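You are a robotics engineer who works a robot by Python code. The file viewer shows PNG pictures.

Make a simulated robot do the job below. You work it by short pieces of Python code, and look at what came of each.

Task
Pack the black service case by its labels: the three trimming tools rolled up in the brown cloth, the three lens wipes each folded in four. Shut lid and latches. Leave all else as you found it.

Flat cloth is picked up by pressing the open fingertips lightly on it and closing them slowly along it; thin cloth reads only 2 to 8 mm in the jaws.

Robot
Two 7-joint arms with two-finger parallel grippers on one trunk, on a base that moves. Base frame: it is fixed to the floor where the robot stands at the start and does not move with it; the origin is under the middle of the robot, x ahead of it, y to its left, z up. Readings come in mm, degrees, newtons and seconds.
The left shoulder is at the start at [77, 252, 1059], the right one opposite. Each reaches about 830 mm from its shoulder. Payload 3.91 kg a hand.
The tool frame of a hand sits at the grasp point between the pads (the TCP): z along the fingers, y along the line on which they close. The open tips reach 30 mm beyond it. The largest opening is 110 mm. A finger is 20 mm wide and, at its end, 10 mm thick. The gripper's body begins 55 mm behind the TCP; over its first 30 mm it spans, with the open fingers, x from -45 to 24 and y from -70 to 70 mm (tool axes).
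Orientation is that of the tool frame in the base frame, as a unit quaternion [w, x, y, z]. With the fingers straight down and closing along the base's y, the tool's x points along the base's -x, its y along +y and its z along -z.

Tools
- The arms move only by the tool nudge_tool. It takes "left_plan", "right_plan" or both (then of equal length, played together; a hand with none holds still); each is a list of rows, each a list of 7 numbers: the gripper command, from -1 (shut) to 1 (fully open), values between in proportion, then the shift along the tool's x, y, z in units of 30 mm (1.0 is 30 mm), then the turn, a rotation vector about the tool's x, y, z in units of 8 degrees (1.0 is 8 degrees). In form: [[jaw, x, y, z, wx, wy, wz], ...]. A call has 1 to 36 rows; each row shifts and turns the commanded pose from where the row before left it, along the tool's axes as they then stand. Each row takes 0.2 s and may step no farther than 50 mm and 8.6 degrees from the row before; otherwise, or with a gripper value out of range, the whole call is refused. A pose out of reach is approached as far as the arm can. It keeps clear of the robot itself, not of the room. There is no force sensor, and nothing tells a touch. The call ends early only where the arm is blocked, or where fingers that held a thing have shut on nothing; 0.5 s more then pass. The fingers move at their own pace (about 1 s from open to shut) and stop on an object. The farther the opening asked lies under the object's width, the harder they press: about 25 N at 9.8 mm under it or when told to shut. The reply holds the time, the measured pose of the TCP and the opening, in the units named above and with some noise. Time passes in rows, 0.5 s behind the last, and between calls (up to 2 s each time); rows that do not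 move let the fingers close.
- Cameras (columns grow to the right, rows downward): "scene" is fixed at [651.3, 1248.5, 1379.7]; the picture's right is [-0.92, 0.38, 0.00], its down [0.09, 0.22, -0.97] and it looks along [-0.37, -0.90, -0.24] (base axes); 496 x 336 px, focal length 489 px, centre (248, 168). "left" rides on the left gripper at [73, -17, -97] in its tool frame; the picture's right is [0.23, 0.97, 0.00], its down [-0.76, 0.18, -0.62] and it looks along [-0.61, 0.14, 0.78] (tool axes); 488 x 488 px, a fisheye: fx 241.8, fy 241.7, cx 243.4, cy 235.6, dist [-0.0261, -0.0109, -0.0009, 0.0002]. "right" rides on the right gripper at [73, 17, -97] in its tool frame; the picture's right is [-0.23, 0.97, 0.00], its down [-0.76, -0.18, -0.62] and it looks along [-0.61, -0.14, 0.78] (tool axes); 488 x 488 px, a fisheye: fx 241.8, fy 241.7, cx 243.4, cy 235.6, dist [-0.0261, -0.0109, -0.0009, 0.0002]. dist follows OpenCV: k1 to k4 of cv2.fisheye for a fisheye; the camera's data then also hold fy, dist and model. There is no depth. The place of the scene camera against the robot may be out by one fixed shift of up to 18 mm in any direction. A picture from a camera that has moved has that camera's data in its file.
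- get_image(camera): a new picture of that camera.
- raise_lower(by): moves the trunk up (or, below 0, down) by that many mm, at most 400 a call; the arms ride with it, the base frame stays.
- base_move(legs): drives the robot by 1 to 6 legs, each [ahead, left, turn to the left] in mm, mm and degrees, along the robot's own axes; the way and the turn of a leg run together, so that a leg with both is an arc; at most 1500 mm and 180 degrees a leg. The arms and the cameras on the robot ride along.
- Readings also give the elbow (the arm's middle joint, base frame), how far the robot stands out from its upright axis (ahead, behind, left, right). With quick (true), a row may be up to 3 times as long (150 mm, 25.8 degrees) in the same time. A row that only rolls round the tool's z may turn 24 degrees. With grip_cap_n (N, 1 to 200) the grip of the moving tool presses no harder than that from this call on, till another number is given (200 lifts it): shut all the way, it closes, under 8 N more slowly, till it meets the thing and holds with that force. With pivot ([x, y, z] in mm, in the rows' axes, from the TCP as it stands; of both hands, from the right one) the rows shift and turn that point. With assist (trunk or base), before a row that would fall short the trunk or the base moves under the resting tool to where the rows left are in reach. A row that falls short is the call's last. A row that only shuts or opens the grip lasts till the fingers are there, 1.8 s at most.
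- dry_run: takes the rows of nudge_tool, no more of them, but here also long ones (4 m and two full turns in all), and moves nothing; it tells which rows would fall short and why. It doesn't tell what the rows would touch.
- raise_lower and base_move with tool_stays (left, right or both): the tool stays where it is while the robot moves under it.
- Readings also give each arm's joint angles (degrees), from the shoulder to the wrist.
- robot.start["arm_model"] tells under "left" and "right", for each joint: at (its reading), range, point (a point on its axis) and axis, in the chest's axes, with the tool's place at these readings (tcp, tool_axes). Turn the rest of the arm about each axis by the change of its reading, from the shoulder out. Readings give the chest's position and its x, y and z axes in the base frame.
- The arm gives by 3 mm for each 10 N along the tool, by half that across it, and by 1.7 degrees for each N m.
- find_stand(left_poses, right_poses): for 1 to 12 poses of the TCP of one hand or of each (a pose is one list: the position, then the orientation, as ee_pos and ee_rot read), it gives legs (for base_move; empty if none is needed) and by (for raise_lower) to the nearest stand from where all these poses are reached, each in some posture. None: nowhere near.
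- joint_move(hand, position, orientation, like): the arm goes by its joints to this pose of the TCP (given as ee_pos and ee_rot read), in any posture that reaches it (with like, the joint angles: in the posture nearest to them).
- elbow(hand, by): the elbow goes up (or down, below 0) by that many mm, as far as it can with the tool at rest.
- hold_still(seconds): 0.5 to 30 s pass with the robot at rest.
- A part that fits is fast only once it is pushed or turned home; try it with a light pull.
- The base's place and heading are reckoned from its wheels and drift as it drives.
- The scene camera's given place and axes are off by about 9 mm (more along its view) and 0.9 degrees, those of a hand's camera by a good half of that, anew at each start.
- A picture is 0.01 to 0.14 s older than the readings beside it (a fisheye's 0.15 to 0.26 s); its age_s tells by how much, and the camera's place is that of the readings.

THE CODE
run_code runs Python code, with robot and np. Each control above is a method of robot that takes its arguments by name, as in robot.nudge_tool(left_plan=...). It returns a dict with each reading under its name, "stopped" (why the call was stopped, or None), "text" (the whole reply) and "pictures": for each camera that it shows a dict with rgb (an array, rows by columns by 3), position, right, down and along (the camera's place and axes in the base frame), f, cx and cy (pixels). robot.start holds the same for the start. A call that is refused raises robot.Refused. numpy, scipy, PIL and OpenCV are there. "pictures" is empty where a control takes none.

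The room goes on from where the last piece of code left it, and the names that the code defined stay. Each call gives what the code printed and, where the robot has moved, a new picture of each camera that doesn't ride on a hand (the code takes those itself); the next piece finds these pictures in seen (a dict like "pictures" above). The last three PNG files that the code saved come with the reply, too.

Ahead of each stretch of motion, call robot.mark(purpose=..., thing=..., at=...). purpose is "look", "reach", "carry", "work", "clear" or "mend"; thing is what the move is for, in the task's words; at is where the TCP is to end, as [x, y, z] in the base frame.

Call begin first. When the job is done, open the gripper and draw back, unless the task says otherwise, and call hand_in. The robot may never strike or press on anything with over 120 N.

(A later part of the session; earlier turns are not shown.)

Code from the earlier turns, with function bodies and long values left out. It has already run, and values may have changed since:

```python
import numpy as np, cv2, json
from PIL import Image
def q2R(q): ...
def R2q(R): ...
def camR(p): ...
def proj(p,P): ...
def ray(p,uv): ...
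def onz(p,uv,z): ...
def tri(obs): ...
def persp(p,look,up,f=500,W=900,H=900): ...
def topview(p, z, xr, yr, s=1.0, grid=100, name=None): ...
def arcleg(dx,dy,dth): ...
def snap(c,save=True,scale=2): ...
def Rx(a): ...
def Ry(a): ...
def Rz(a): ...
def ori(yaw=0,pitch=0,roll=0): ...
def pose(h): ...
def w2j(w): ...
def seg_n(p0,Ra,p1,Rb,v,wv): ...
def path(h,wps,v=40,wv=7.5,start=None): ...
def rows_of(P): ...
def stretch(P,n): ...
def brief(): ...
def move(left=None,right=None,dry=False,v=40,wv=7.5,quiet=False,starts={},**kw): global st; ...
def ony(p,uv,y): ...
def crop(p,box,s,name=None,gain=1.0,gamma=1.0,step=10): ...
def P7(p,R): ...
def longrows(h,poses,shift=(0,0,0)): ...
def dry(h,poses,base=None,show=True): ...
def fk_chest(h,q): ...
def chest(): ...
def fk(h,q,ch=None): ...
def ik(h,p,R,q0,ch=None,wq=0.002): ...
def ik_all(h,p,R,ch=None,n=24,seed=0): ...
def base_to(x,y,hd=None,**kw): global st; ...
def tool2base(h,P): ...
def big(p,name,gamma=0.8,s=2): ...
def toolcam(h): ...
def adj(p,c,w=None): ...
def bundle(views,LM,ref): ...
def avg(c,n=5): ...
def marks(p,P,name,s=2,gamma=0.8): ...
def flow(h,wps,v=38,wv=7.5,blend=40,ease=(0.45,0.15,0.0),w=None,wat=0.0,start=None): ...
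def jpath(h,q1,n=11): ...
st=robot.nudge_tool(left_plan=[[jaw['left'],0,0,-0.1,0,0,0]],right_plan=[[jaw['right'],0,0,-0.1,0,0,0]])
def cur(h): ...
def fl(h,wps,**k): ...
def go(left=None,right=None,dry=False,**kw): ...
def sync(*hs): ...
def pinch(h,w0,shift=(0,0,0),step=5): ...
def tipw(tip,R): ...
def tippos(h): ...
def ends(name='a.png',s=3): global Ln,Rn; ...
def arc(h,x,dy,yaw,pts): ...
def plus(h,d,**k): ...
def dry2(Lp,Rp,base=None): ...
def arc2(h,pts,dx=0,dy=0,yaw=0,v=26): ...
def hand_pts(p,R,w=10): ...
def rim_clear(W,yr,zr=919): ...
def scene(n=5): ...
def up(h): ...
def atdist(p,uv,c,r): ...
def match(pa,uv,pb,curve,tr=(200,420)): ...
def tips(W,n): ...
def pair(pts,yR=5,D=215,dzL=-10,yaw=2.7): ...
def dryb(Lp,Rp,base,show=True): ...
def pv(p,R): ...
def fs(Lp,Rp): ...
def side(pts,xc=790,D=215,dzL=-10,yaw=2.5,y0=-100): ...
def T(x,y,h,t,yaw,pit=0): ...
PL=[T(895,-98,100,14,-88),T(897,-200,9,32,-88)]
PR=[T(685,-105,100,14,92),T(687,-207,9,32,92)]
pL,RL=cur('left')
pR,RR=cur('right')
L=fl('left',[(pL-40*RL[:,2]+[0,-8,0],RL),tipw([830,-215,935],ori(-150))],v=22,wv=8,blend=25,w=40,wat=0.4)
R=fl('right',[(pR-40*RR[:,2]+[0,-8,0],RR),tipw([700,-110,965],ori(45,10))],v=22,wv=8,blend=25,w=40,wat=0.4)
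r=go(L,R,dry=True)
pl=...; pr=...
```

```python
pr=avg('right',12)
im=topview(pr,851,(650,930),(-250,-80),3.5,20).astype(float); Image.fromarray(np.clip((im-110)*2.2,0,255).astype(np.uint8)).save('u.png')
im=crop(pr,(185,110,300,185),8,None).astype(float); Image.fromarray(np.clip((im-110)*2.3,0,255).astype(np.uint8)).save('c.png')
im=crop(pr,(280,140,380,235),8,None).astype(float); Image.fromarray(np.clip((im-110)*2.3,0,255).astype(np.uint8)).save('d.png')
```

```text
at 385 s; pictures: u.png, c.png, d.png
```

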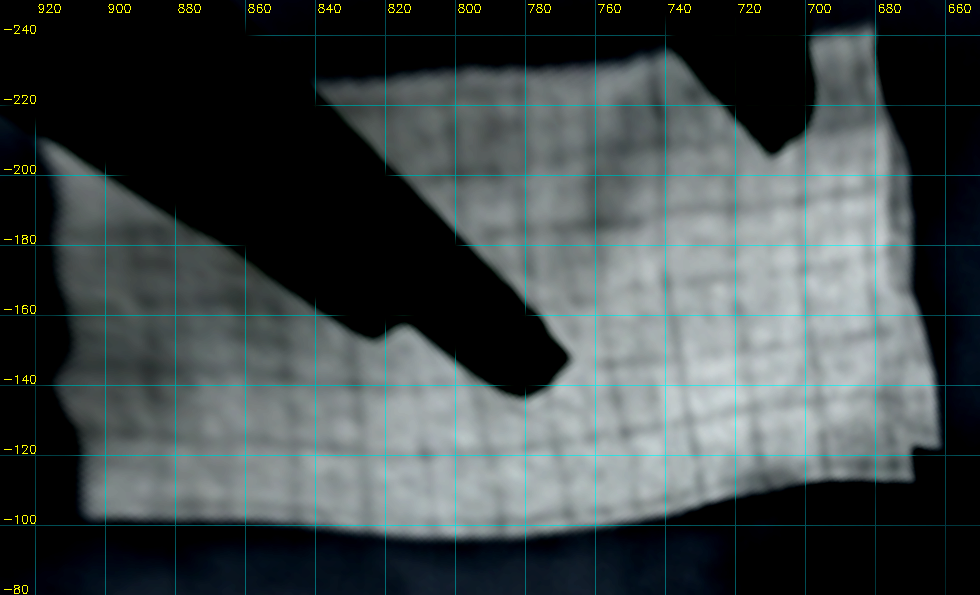

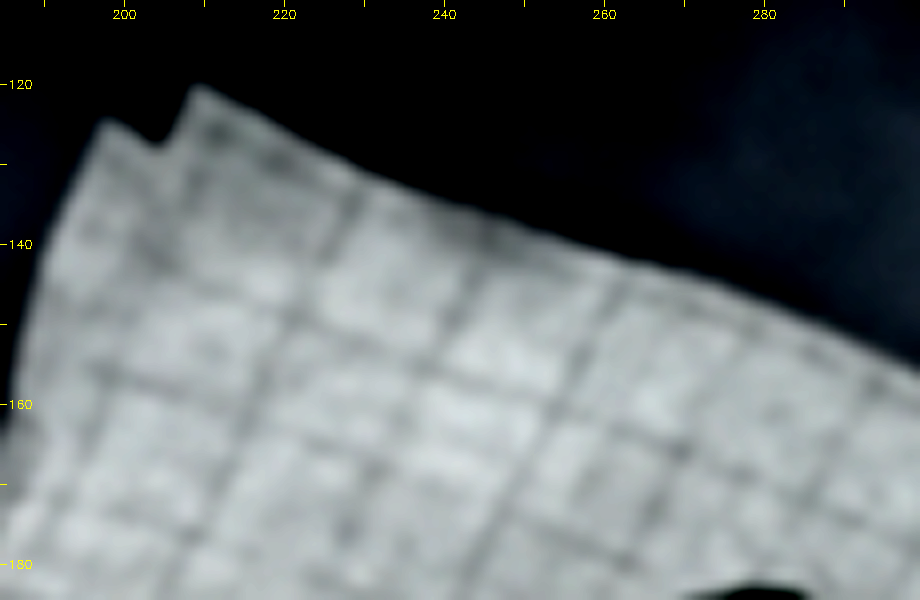

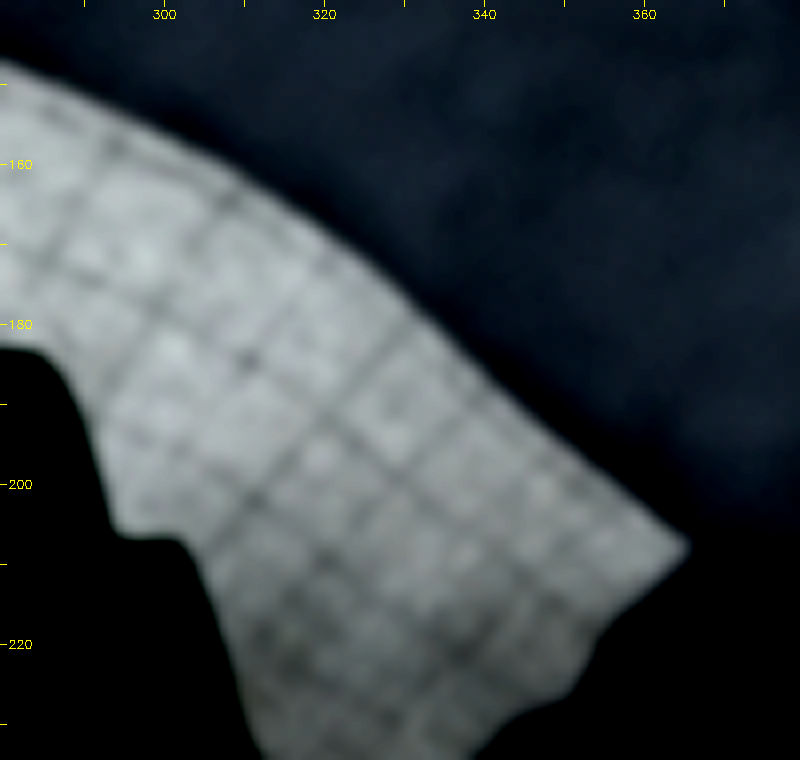

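```python
robot.mark(purpose='reach',thing='white lens wipe (middle of the spine)',at=[791,-216,877])
Rg=ori(-177.5)
L=fl('left',[tipw([791.5,-216,885],Rg),tipw([791.5,-216,847],Rg)],v=20,wv=7.5,blend=25,w=40)
R=fl('right',[tipw([786,-85,925],ori(2,24))],v=20,wv=7.5,w=50)
r=go(L,R,dry=True)
if 'every row' in r['text']:
    go(L,R,quiet=True); go(pinch('left',40),quiet=True); print(st['left_width'])
    robot.mark(purpose='work',thing='white lens wipe (second fold: raise the centre line)',at=[791,-216,935])
    go([plus('left',(0,0,z),n=1) for z in (4,12,26,42,54,58)],quiet=True); print(st['left_width'])
    pl=avg('left'); pr=avg('right',8); big(pl,'l.png'); big(pr,'r.png'); crop(pr,(170,130,330,270),6,'c.png',gamma=1.5,gain=1.3)
```

```text
9 rows; every row is in reach
left 9 rows; err [0.  0.8 2.4] ang 0.3
right 9 rows; err [-0.6  0.9  0.9] ang 0.3
left 10 rows; err [-0.5  0.7  2.5] ang 0.2
7.5
left 6 rows; err [-0.1  0.5  0.5] ang 0.3
2.1
at 397 s; pictures: scene, l.png, r.png, c.png
```

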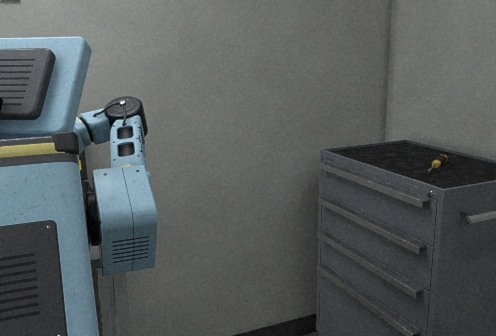

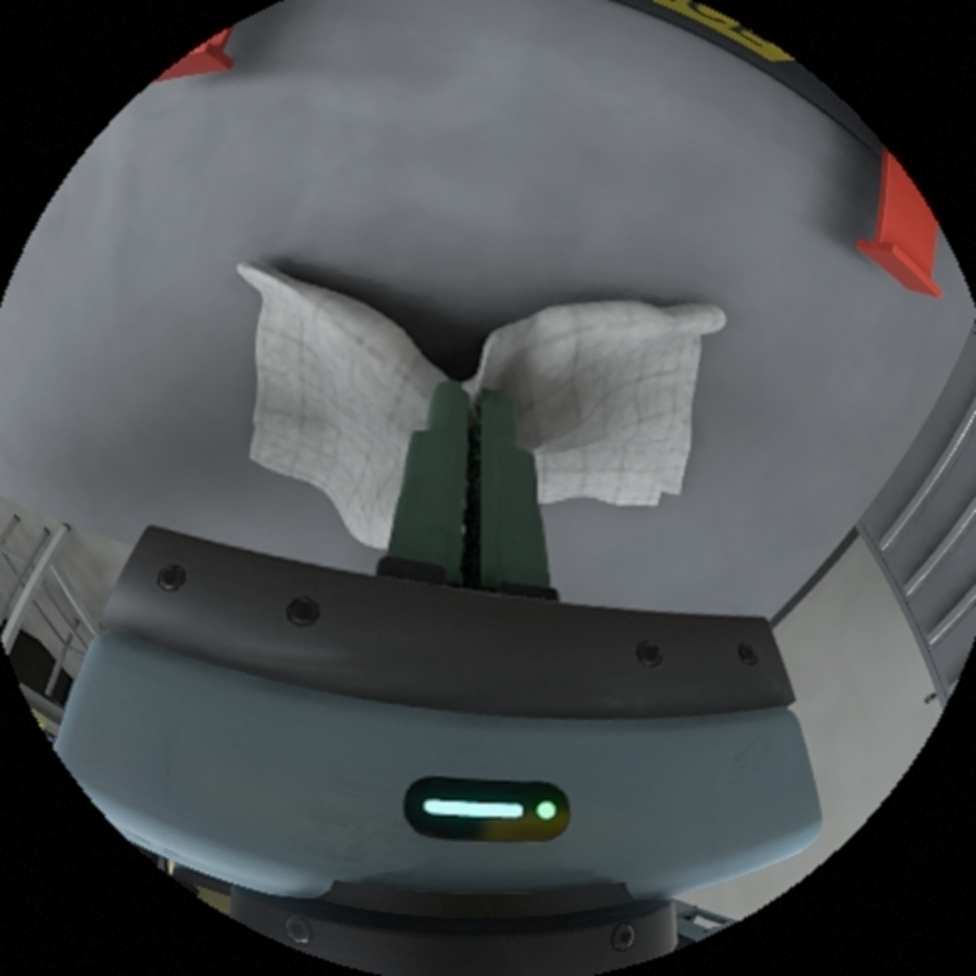

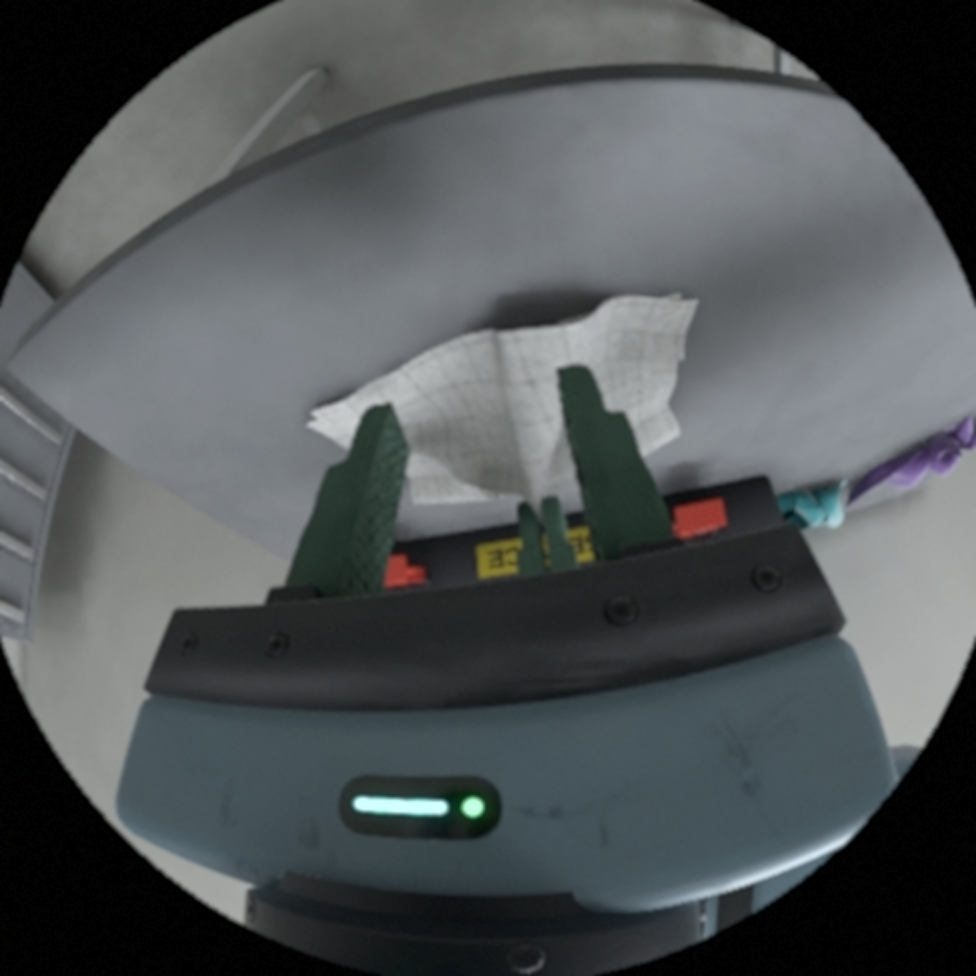

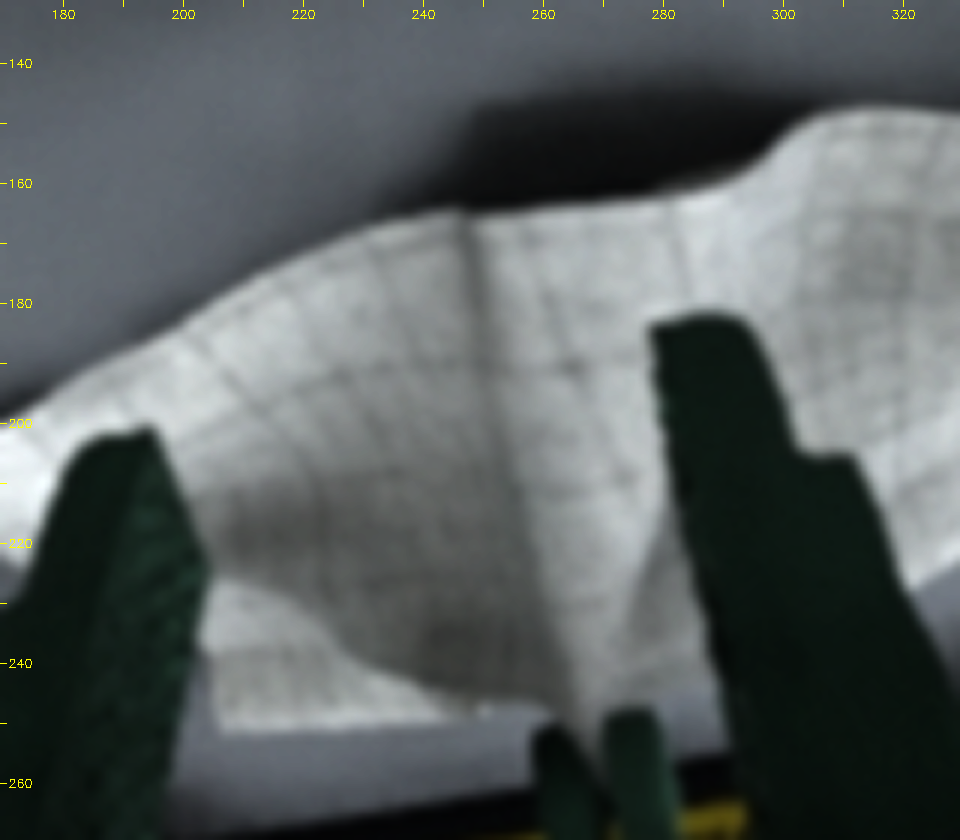

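```python
print(pr['position'],tippos('left'))
for n,uv in [('shadow',(255,146)),('shadow',(290,144))]: print(n,onz(pr,uv,848).round(0))
for uv in [(200,183),(225,169),(247,164),(280,162),(295,157),(312,147),(251,190),(255,212),(260,235)]:
    print(uv,[onz(pr,uv,z).round(0).tolist() for z in (850,860,870,880,890)])
print('corners',tri([(pr,(349,150)),(pl,(125,229))]),tri([(pr,(154,207)),(pl,(329,252))]))
print('spine ends',tri([(pr,(340,217)),(pl,(119,133))]),tri([(pr,(206,251)),(pl,(362,158))]))
```

```text
[ 800.    34.8 1012.3] [ 791.4 -215.4  905.5]
shadow [ 801. -109.  848.]
shadow [ 833. -113.  848.]
(200, 183) [[740.0, -141.0, 850.0], [744.0, -130.0, 860.0], [748.0, -120.0, 870.0], [751.0, -109.0, 880.0], [755.0, -98.0, 890.0]]
(225, 169) [[769.0, -129.0, 850.0], [771.0, -119.0, 860.0], [773.0, -109.0, 870.0], [775.0, -99.0, 880.0], [777.0, -89.0, 890.0]]
(247, 164) [[791.0, -128.0, 850.0], [791.0, -118.0, 860.0], [792.0, -108.0, 870.0], [793.0, -98.0, 880.0], [793.0, -88.0, 890.0]]
(280, 162) [[822.0, -132.0, 850.0], [821.0, -122.0, 860.0], [819.0, -112.0, 870.0], [818.0, -102.0, 880.0], [817.0, -91.0, 890.0]]
(295, 157) [[837.0, -129.0, 850.0], [835.0, -119.0, 860.0], [832.0, -108.0, 870.0], [830.0, -98.0, 880.0], [828.0, -88.0, 890.0]]
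(312, 147) [[853.0, -118.0, 850.0], [850.0, -109.0, 860.0], [847.0, -99.0, 870.0], [843.0, -90.0, 880.0], [840.0, -81.0, 890.0]]
(251, 190) [[789.0, -168.0, 850.0], [789.0, -155.0, 860.0], [790.0, -143.0, 870.0], [791.0, -130.0, 880.0], [792.0, -118.0, 890.0]]
(255, 212) [[787.0, -211.0, 850.0], [788.0, -196.0, 860.0], [789.0, -181.0, 870.0], [790.0, -166.0, 880.0], [791.0, -151.0, 890.0]]
(260, 235) [[787.0, -273.0, 850.0], [788.0, -254.0, 860.0], [788.0, -235.0, 870.0], [789.0, -216.0, 880.0], [790.0, -197.0, 890.0]]
corners (array([ 889.9, -126.4,  849.8]), [2.5, 2.5]) (array([ 677.6, -159.7,  853.6]), [1.4, 1.4])
spine ends (array([ 892.4, -232.7,  862.7]), [3.4, 3.4]) (array([ 706.2, -264.9,  867. ]), [2.3, 2.3])
at 397 s; pictures: none, as the robot has not moved
```

```python
def bay(xc,t0=-25,t1=-22,yf=-505,yn=-428,rightR=None,D=106):
    Lp=[];Rp=[]
    for y,z,t in [(-380,1045,-15),(yf,1035,t0),(yf,965,t0),(yn,864,t1)]:
        Lp.append(tipw([xc+D/2,y+2,z],Rx(t)@ori(-88,6))); Rp.append(tipw([xc-D/2,y-2,z],Rx(t)@(ori(92,6) if rightR is None else rightR)))
    return Lp,Rp
pre=[tipw([790,-200,1040],ori(-88))],[tipw([680,-200,1040],ori(92))]
for b in [(660,170),(660,200),(680,190),(700,190),(660,230)]:
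    Lp,Rp=bay(657); sh=np.array([b[0]-740,b[1]-334,0])
    dryb([(pre[0][0][0]+sh,pre[0][0][1])]+Lp,[(pre[1][0][0]+sh,pre[1][0][1])]+Rp,b)
print('tab hold')
for b in [(660,170),(660,200),(680,190)]:
    Lp,Rp=bay(657,rightR=Ry(-20)@ori(182)); sh=np.array([b[0]-740,b[1]-334,0])
    dryb([(pre[0][0][0]+sh,pre[0][0][1])]+Lp,[(pre[1][0][0]+sh,pre[1][0][1])]+Rp,b)
print('side-on')
for t in (-50,-58):
    dryb(None,[tipw([780,-70,930],Rx(-30)@ori(50)),tipw([791,-95,880],Rx(t)@ori(92)),tipw([791,-122,872],Rx(t)@ori(92))],(791.5,334.5))
```

```text
(660, 170) every row is in reach
(660, 200) every row is in reach
(680, 190) every row is in reach
(700, 190) every row is in reach
(660, 230) every row is in reach
tab hold
(660, 170) every row is in reach
(660, 200) every row is in reach
(680, 190) every row is in reach
side-on
(791.5, 334.5) every row is in reach
(791.5, 334.5) every row is in reach
at 397 s; pictures: scene
```

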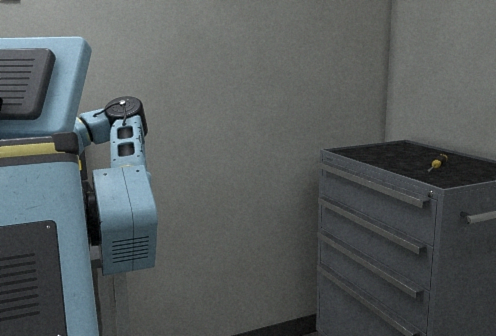

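```python
Rg=Rx(-56)@ori(91)
robot.mark(purpose='reach',thing='white lens wipe (both layers at the near edge)',at=[790,-62,892])
R=fl('right',[tipw([788,-78,905],Rx(-42)@ori(55)),tipw([790,-88,875],Rg)],v=16,wv=8,blend=20,w=34)
print(min(hand_pts(w['p'],w['R'],40)[:,2].min() for w in R))
r=go(None,R,dry=True)
if 'every row' in r['text']:
    go(None,R)
    pr0=pr; pr=avg('right',8); big(pr,'r.png',gamma=0.7); crop(pr,(130,130,300,290),5,'c.png',gamma=0.8,gain=1.3)
```

```text
849.9879738098036
15 rows; every row is in reach
right 15 rows; err [-0.2  0.6  0.1] ang 0.3
left [ 791.3 -215.3  935. ] z [0.0, 0.0, -1.0] y [-1.0, -0.05, -0.0] w 2.1 J [135.1, 9.2, -97.2, 77.2, 103.5, -88.1, -110.1] elb [1062.9, -71.0, 1129.9]
right [789.8 -62.5 891.9] z [-0.0, -0.83, -0.56] y [-0.02, 0.56, -0.83] w 33.8 J [150.4, -6.5, -118.6, 133.6, 53.3, -92.8, 55.2] elb [598.9, -37.8, 1201.0]
t 399.8 stopped None chest [789.1, 274.2, 1070.6] {"right joints allow a turn about the tool's z of": [140.0, -40.0]}
at 400 s; pictures: scene, r.png, c.png
```

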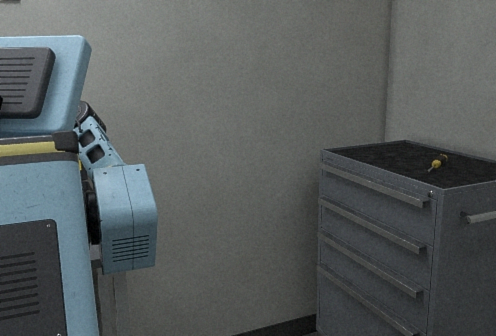

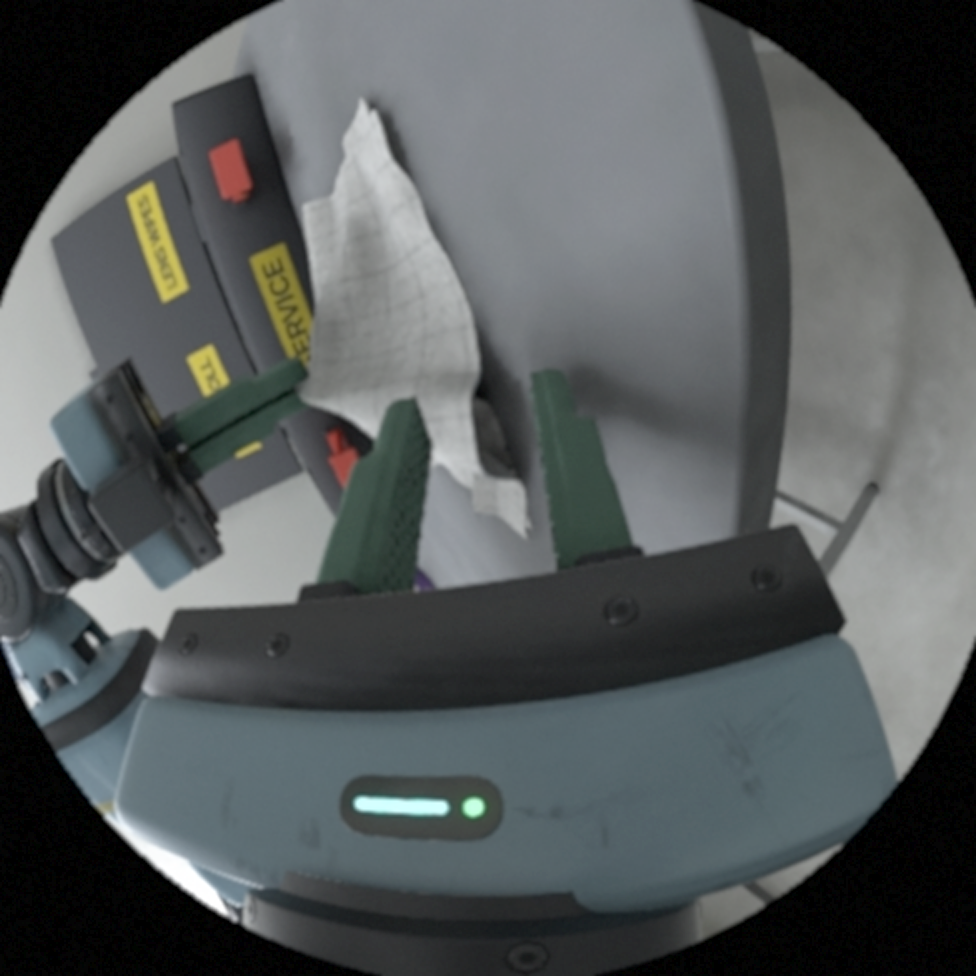

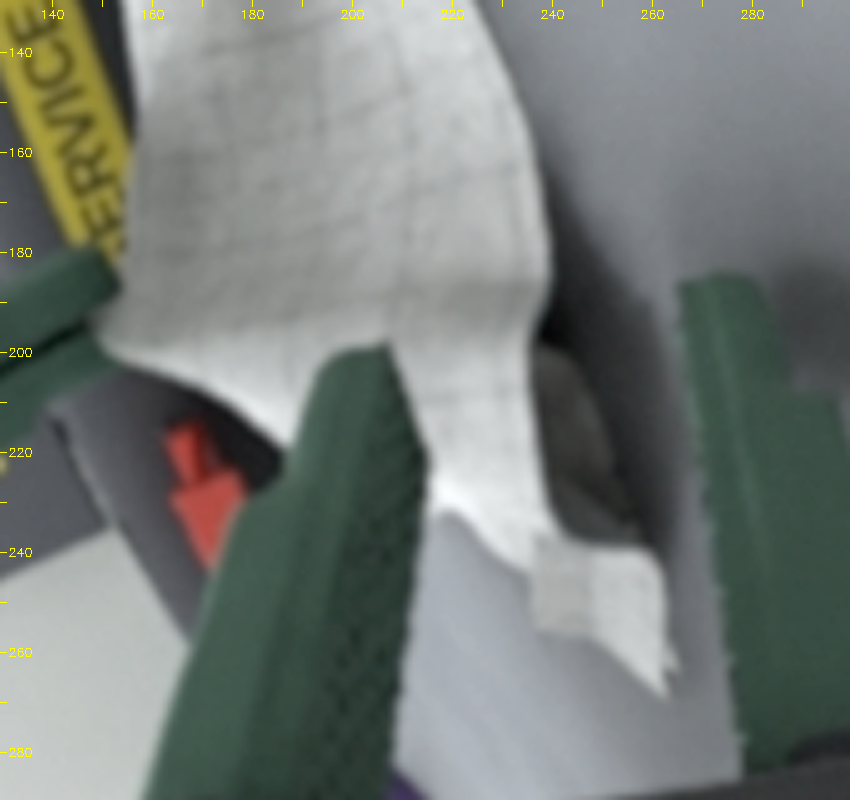

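```python
print(pr['position'])
for uv in [(238,165),(240,180),(239,195),(243,200),(250,212),(253,224),(257,237),(262,240)]: print(uv,onz(pr,uv,848).round(0))
e0=[(200,183),(225,169),(235,165),(247,164),(265,163),(280,162),(295,157),(303,150),(312,147)]
for uv in [(228,140),(236,160),(239,178),(238,190),(235,205),(238,228),(245,238),(258,239)]: print(uv,match(pr,uv,pr0,e0,(90,260)))
```

```text
[716.1  27.5 932.2]
(238, 165) [ 783. -130.  848.]
(240, 180) [ 797. -133.  848.]
(239, 195) [ 814. -141.  848.]
(243, 200) [ 817. -136.  848.]
(250, 212) [ 826. -128.  848.]
(253, 224) [ 839. -128.  848.]
(257, 237) [ 853. -126.  848.]
(262, 240) [ 852. -118.  848.]
(228, 140) (array([ 761., -132.,  850.]), np.float64(0.0))
(236, 160) (array([ 776., -126.,  851.]), np.float64(0.1))
(239, 178) (array([ 791., -125.,  852.]), np.float64(0.0))
(238, 190) (array([ 798., -121.,  858.]), np.float64(0.2))
(235, 205) (array([ 803., -112.,  868.]), np.float64(0.1))
(238, 228) (array([ 821., -110.,  871.]), np.float64(0.1))
(245, 238) (array([ 834., -110.,  867.]), np.float64(0.1))
(258, 239) (array([ 849., -118.,  852.]), np.float64(0.1))
at 400 s; pictures: none, as the robot has not moved
```

```python
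robot.mark(purpose='mend',thing='white lens wipe (lower layer is hidden; take the spine ends to turn it over)',at=[795,-230,930])
pL,RL=cur('left')
L=fl('left',[tipw([791.5,-214,852],RL)],v=16)+[dict(w=30,n=2)]
L+=flow('left',[tipw([798,-215,895],ori(-170)),tipw([885,-214,900],ori(-90))],start=tipw([791.5,-214,852],RL),v=20,wv=8,blend=20,w=36)
R=fl('right',[tipw([760,-100,930],Rx(-35)@ori(92)),tipw([710,-240,900],ori(105))],v=14,wv=6,w=36)
r=go(L,R,dry=True)
if 'every row' in r['text']:
    go(L,R)
    pl=avg('left',8); pr=avg('right',8); big(pl,'l.png')
    Image.fromarray(topview(pl,853,(760,940),(-290,-90),4,20)).save('t.png'); Image.fromarray(topview(pr,853,(630,810),(-290,-90),4,20)).save('u.png')
```

```text
23 rows; every row is in reach
left 23 rows; err [-0.1  0.4  0.7] ang 0.3
right 23 rows; err [-0.4  0.6 -0.2] ang 0.1
left [ 884.9 -213.6  930.7] z [-0.0, 0.0, -1.0] y [-0.0, -1.0, 0.0] w 36.0 J [139.9, 23.5, -104.1, 89.2, 106.2, -83.4, -27.1] elb [1145.1, -49.9, 1147.3]
right [ 709.6 -239.4  929.8] z [0.0, 0.0, -1.0] y [-0.26, 0.97, 0.0] w 36.6 J [138.3, 17.7, -103.7, 79.6, 106.5, -84.4, -46.0] elb [461.9, -55.9, 1141.2]
t 404.5 stopped None chest [789.2, 273.9, 1069.7] {"left joints allow a turn about the tool's z of": [140.0, -220.0], "right joints allow a turn about the tool's z of": [240.0, -120.0]}
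at 405 s; pictures: scene, l.png, t.png, u.png
```

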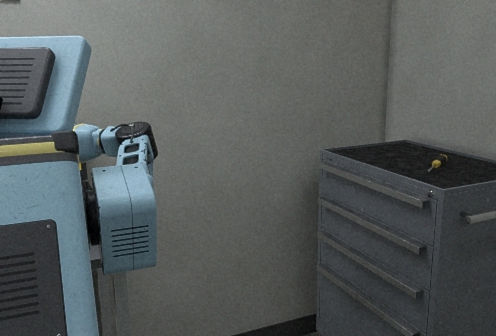

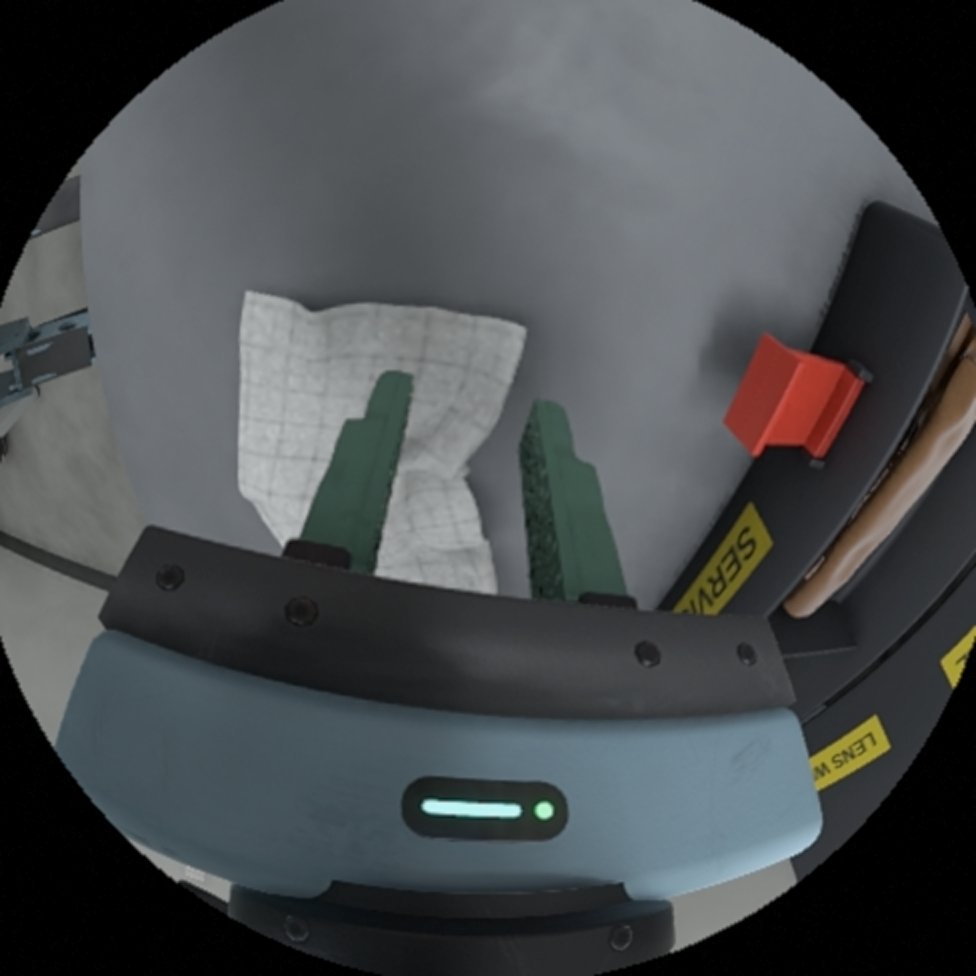

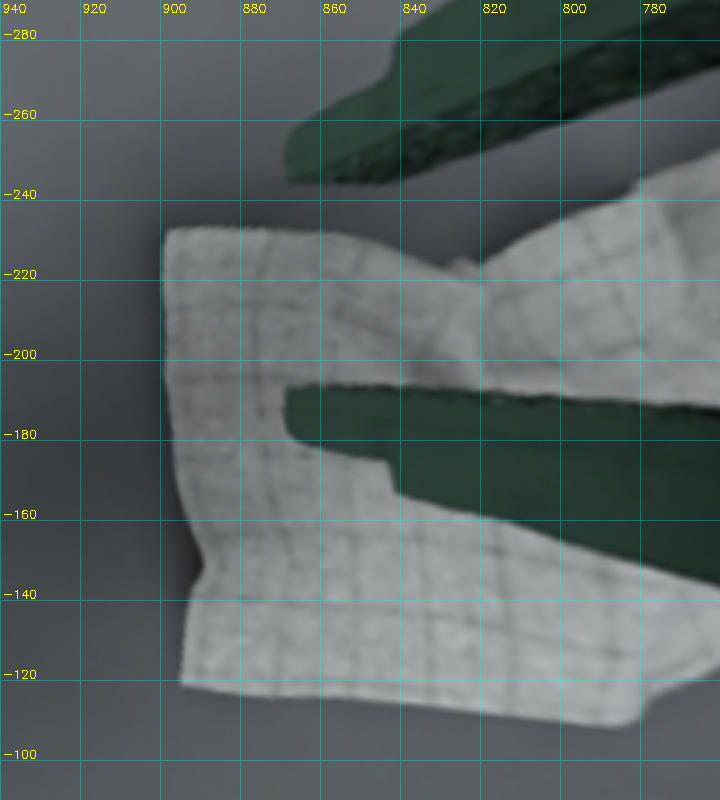

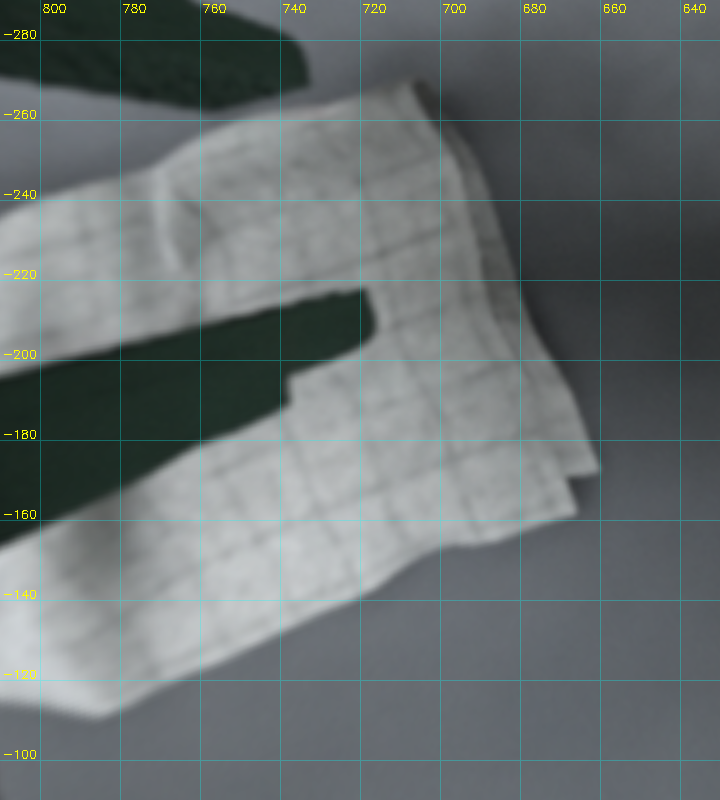

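```python
robot.mark(purpose='mend',thing='white lens wipe (take both ends of the spine)',at=[800,-240,877])
L=fl('left',[tipw([885,-224,872],ori(-90)),tipw([885,-224,847],ori(-90))],v=16,blend=10,w=27)
R=fl('right',[tipw([715.5,-258.5,872],ori(105)),tipw([715.5,-258.5,847],ori(105))],v=16,blend=10,w=27)
go(L,R,quiet=True); go(pinch('left',27,shift=(0,18,0),step=4),pinch('right',27,shift=(-4.7,17.4,0),step=4),quiet=True); print(st['left_width'],st['right_width'])
PL=[T(895,-205,128,-6,-88),T(895,-197,100,-14,-88),T(893,-92,9,-32,-88)]; PR=[T(685,-212,128,-6,92),T(685,-204,100,-14,92),T(683,-99,9,-32,92)]
t=dryb(PL,PR,(791.5,334.5))
if min(st['left_width'],st['right_width'])>1:
    robot.mark(purpose='mend',thing='white lens wipe (hang it by its spine)',at=[790,-205,1010])
    L=fl('left',[T(888,-205,50,0,-89),PL[0]],v=22,blend=40); R=fl('right',[T(703,-232,50,0,100),PR[0]],v=22,blend=40)
    go(L,R,quiet=True); robot.hold_still(seconds=0.6); print(st['left_width'],st['right_width'])
    pl=avg('left',4); pr=avg('right',4); crop(pl,(195,120,285,215),9,'c.png',gamma=1.0,gain=1.5); crop(pr,(195,120,285,215),9,'d.png',gamma=1.0,gain=1.4)
```

```text
left 7 rows; err [-0.1  0.6  2.5] ang 0.3
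right 7 rows; err [-0.3  0.9  2.3] ang 0.1
left 9 rows; err [-0.1  0.9  2.8] ang 0.3
right 9 rows; err [-0.9  0.7  4.4] ang 0.5
2.4 3.5
(791.5, 334.5) every row is in reach
left 9 rows; err [0.2 0.5 0.8] ang 0.3
right 9 rows; err [-0.6  0.8  0.3] ang 0.3
2.4 2.6
at 412 s; pictures: scene, c.png, d.png
```

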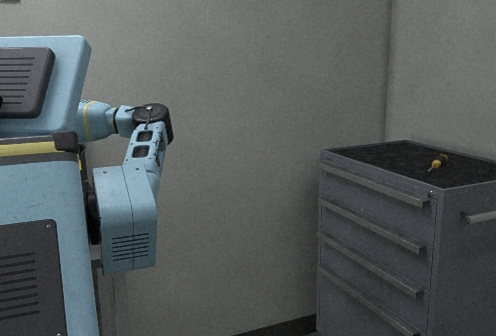

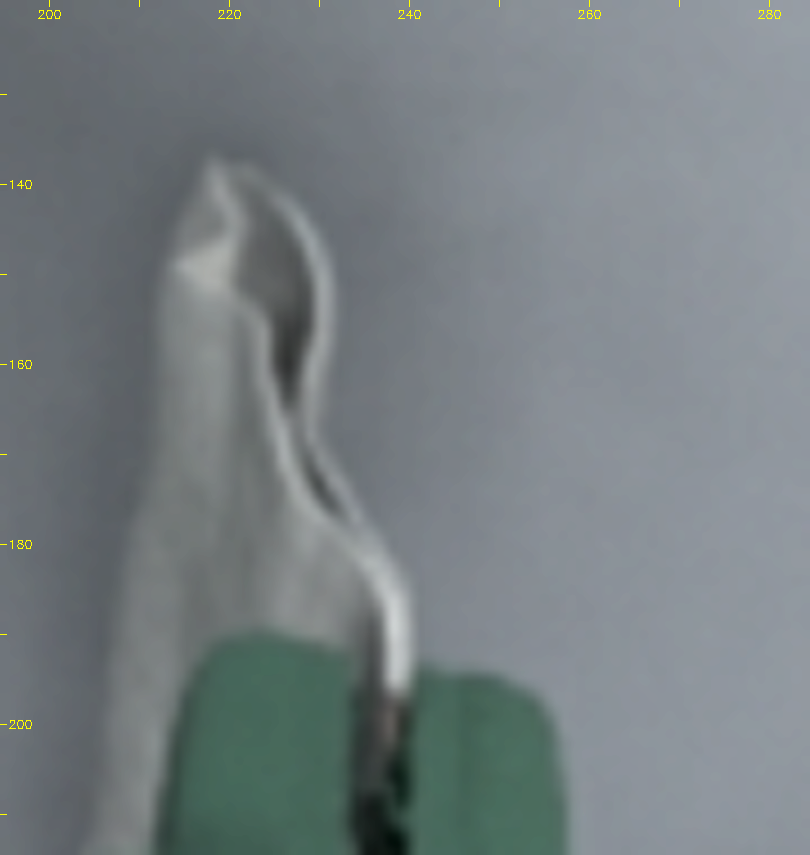

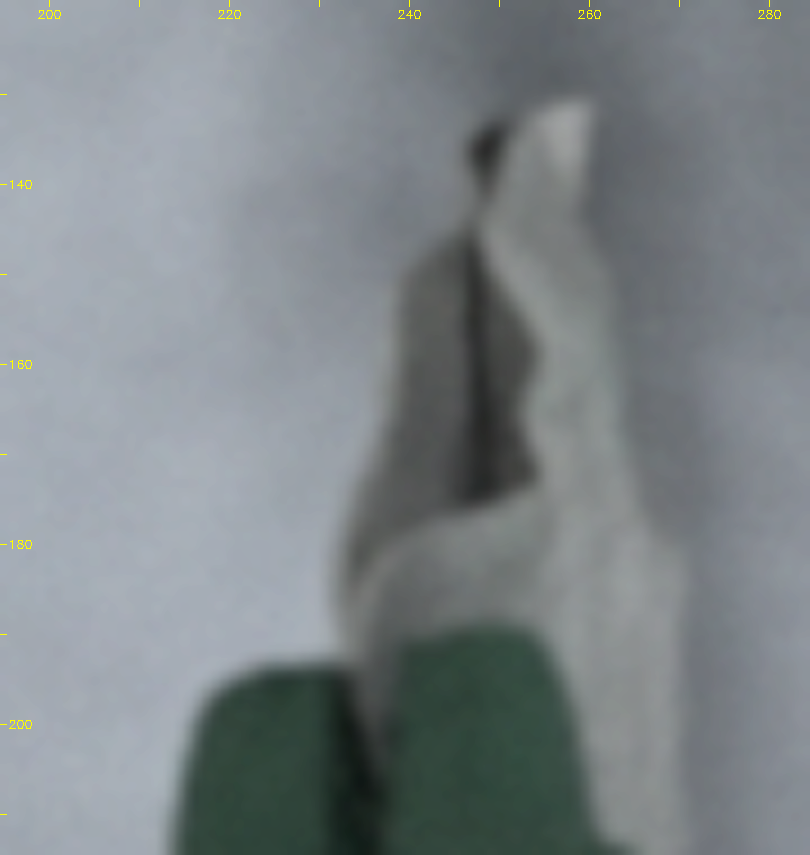

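```python
robot.mark(purpose='work',thing='white lens wipe (first fold: lay it down, long layer beneath)',at=[788,-60,882])
PL=[T(895,-192,104,-10,-88),T(894,-138,82,-18,-88),T(892,-74,9,-32,-88)]; PR=[T(685,-199,104,-10,92),T(684,-145,82,-18,92),T(682,-81,9,-32,92)]
L=fl('left',PL,v=18,blend=20)+[dict(w=14,n=3)]; R=fl('right',PR,v=18,blend=20)+[dict(w=14,n=3)]
r=go(L,R,dry=True)
if 'every row' in r['text']:
    go(L,R,quiet=True)
    robot.mark(purpose='clear',thing='white lens wipe',at=[780,-130,975])
    pL,RL=cur('left'); pR,RR=cur('right')
    L=fl('left',[(pL-40*RL[:,2]+[0,8,0],RL),tipw([815,-175,925],ori(-160))],v=22,wv=8,blend=25,w=40,wat=0.4)
    R=fl('right',[(pR-40*RR[:,2]+[0,8,0],RR),tipw([735,-55,940],ori(25,0))],v=22,wv=8,blend=25,w=40,wat=0.4)
    r=go(L,R,dry=True)
    if 'every row' in r['text']:
        go(L,R)
        pl=avg('left',10); pr=avg('right',10); big(pl,'l.png'); big(pr,'r.png')
        im=topview(pl,851,(650,930),(-230,-40),3.5,20).astype(float); Image.fromarray(np.clip((im-70)*2.2,0,255).astype(np.uint8)).save('t.png')
```

```text
17 rows; every row is in reach
left 17 rows; err [0.3 0.9 0.1] ang 0.2
right 17 rows; err [0.2 0.2 1.1] ang 0.3
14 rows; left hand would fall short: row 1 (row 1: joint 4 at its end (1 is at the shoulder); short by 15.0 mm and 0.0 degrees; another posture of the arm reaches the last pose; with assist the robot looks for a place from which the rows are in reach)
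at 416 s; pictures: scene
```

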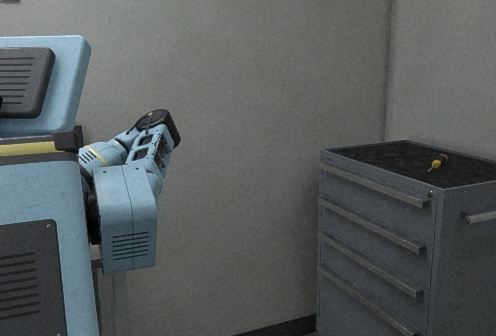

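```python
L=fl('left',[T(896,-56,44,-16,-88),tipw([815,-175,925],ori(-160))],v=22,wv=8,blend=20,w=40,wat=0.4)
R=fl('right',[T(678,-63,44,-16,92),tipw([735,-55,940],ori(25,0))],v=22,wv=8,blend=20,w=40,wat=0.4)
r=go(L,R,dry=True)
if 'every row' in r['text']:
    go(L,R)
    pl=avg('left',10); pr=avg('right',10); big(pl,'l.png'); big(pr,'r.png')
    im=topview(pl,851,(650,930),(-230,-40),3.5,20).astype(float); Image.fromarray(np.clip((im-70)*2.2,0,255).astype(np.uint8)).save('t.png')
```

```text
14 rows; every row is in reach
left 14 rows; err [0.2 0.5 0.3] ang 0.3
right 14 rows; err [-0.4  1.  -0.4] ang 0.4
left [ 815.2 -174.5  955.3] z [-0.0, 0.0, -1.0] y [-0.94, -0.34, 0.0] w 40.3 J [140.4, 15.9, -98.7, 90.6, 107.4, -86.1, -87.0] elb [1101.8, -59.0, 1156.0]
right [734.6 -54.  969.6] z [0.0, 0.0, -1.0] y [0.91, 0.42, 0.01] w 40.5 J [150.8, 23.4, -101.0, 117.6, 113.9, -79.0, 64.4] elb [429.8, -22.1, 1205.0]
t 418.7 stopped None chest [789.3, 273.8, 1070.1] {"left joints allow a turn about the tool's z of": [80.0, -280.0], "right joints allow a turn about the tool's z of": [120.0, -240.0]}
at 419 s; pictures: scene, l.png, r.png, t.png
```

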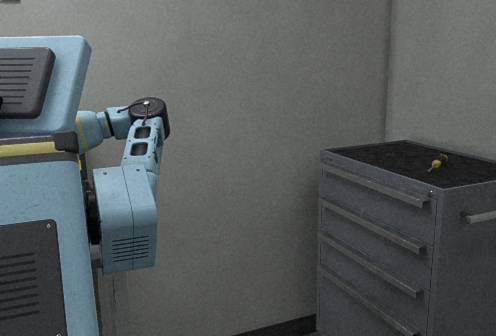

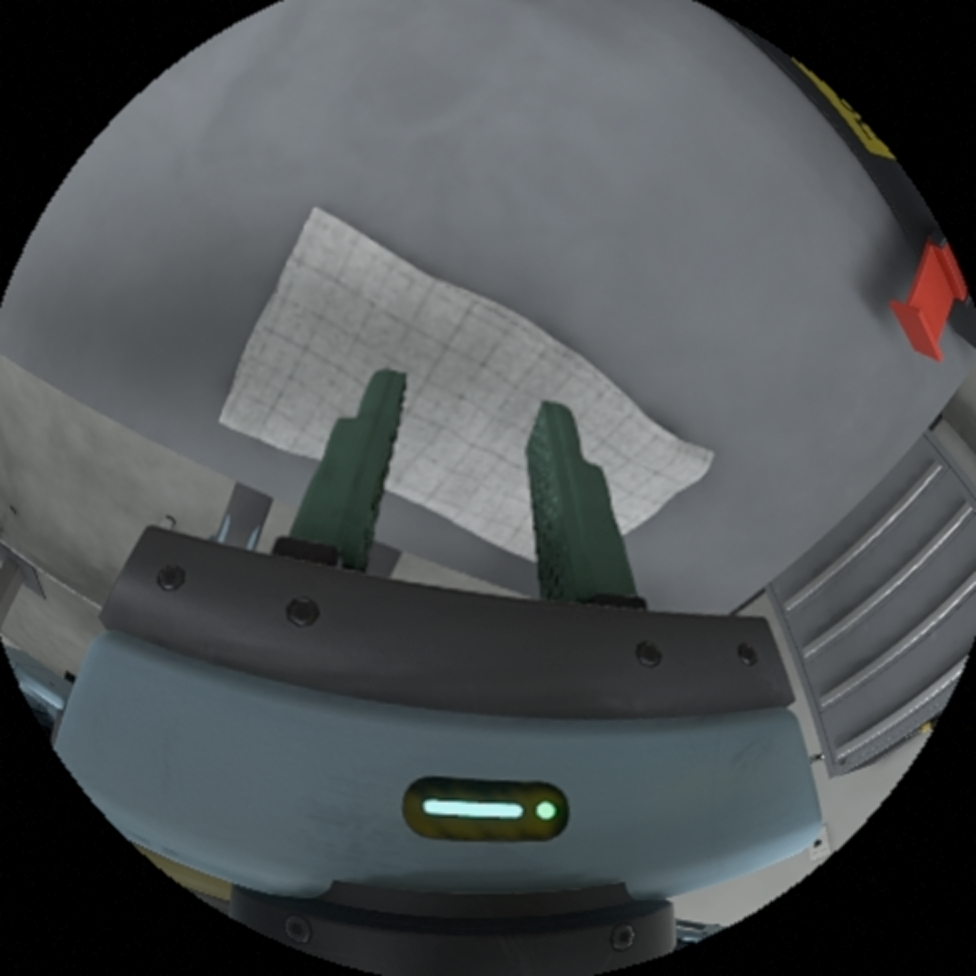

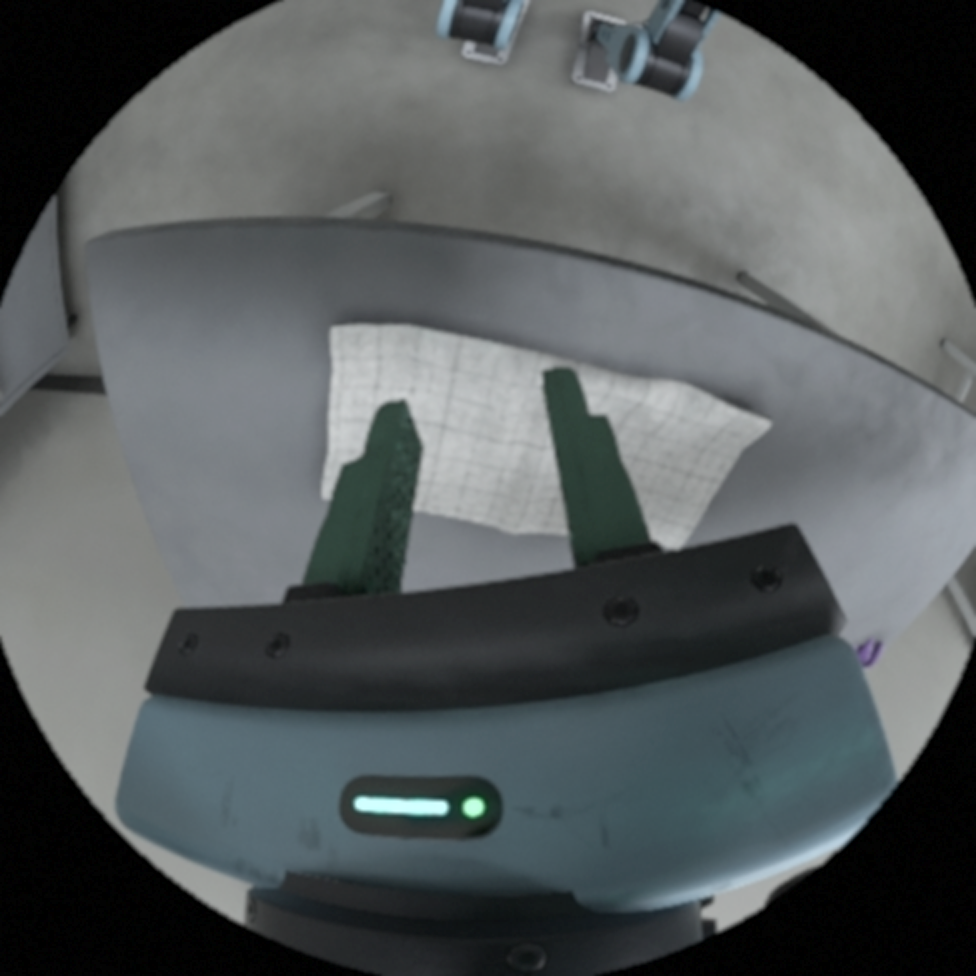

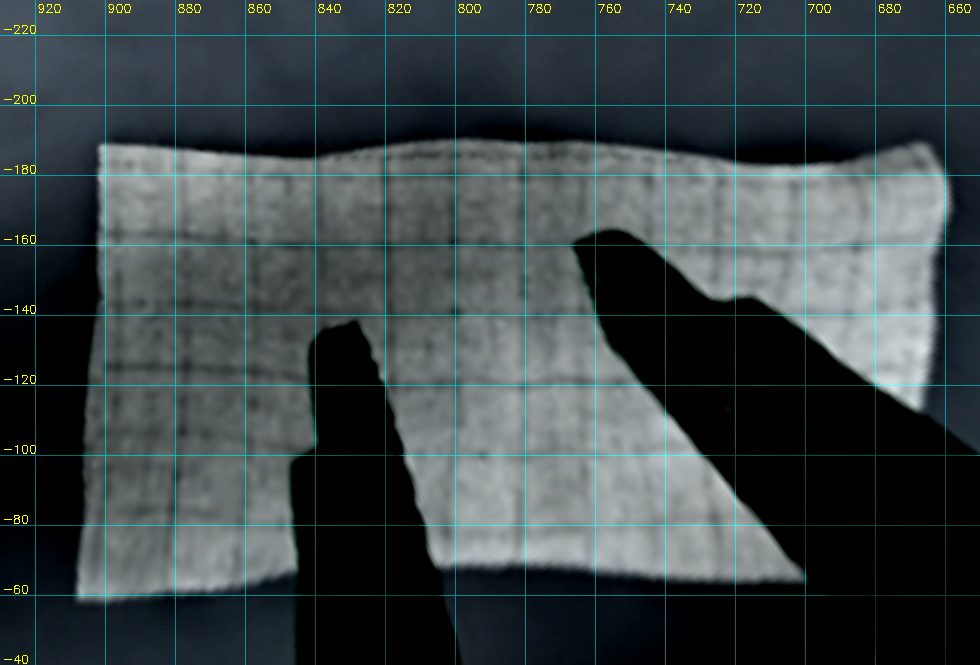

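```python
pl=avg('left',16)
im=crop(pl,(145,95,265,175),8,None).astype(float); Image.fromarray(np.clip((im-50)*2.0,0,255).astype(np.uint8)).save('c.png')
im=crop(pl,(250,145,370,260),8,None).astype(float); Image.fromarray(np.clip((im-50)*1.8,0,255).astype(np.uint8)).save('d.png')
pr=avg('right',10); im=topview(pr,851,(650,930),(-230,-40),3.5,20).astype(float); Image.fromarray(np.clip((im-110)*2.2,0,255).astype(np.uint8)).save('u.png')
```

```text
at 419 s; pictures: c.png, d.png, u.png
```

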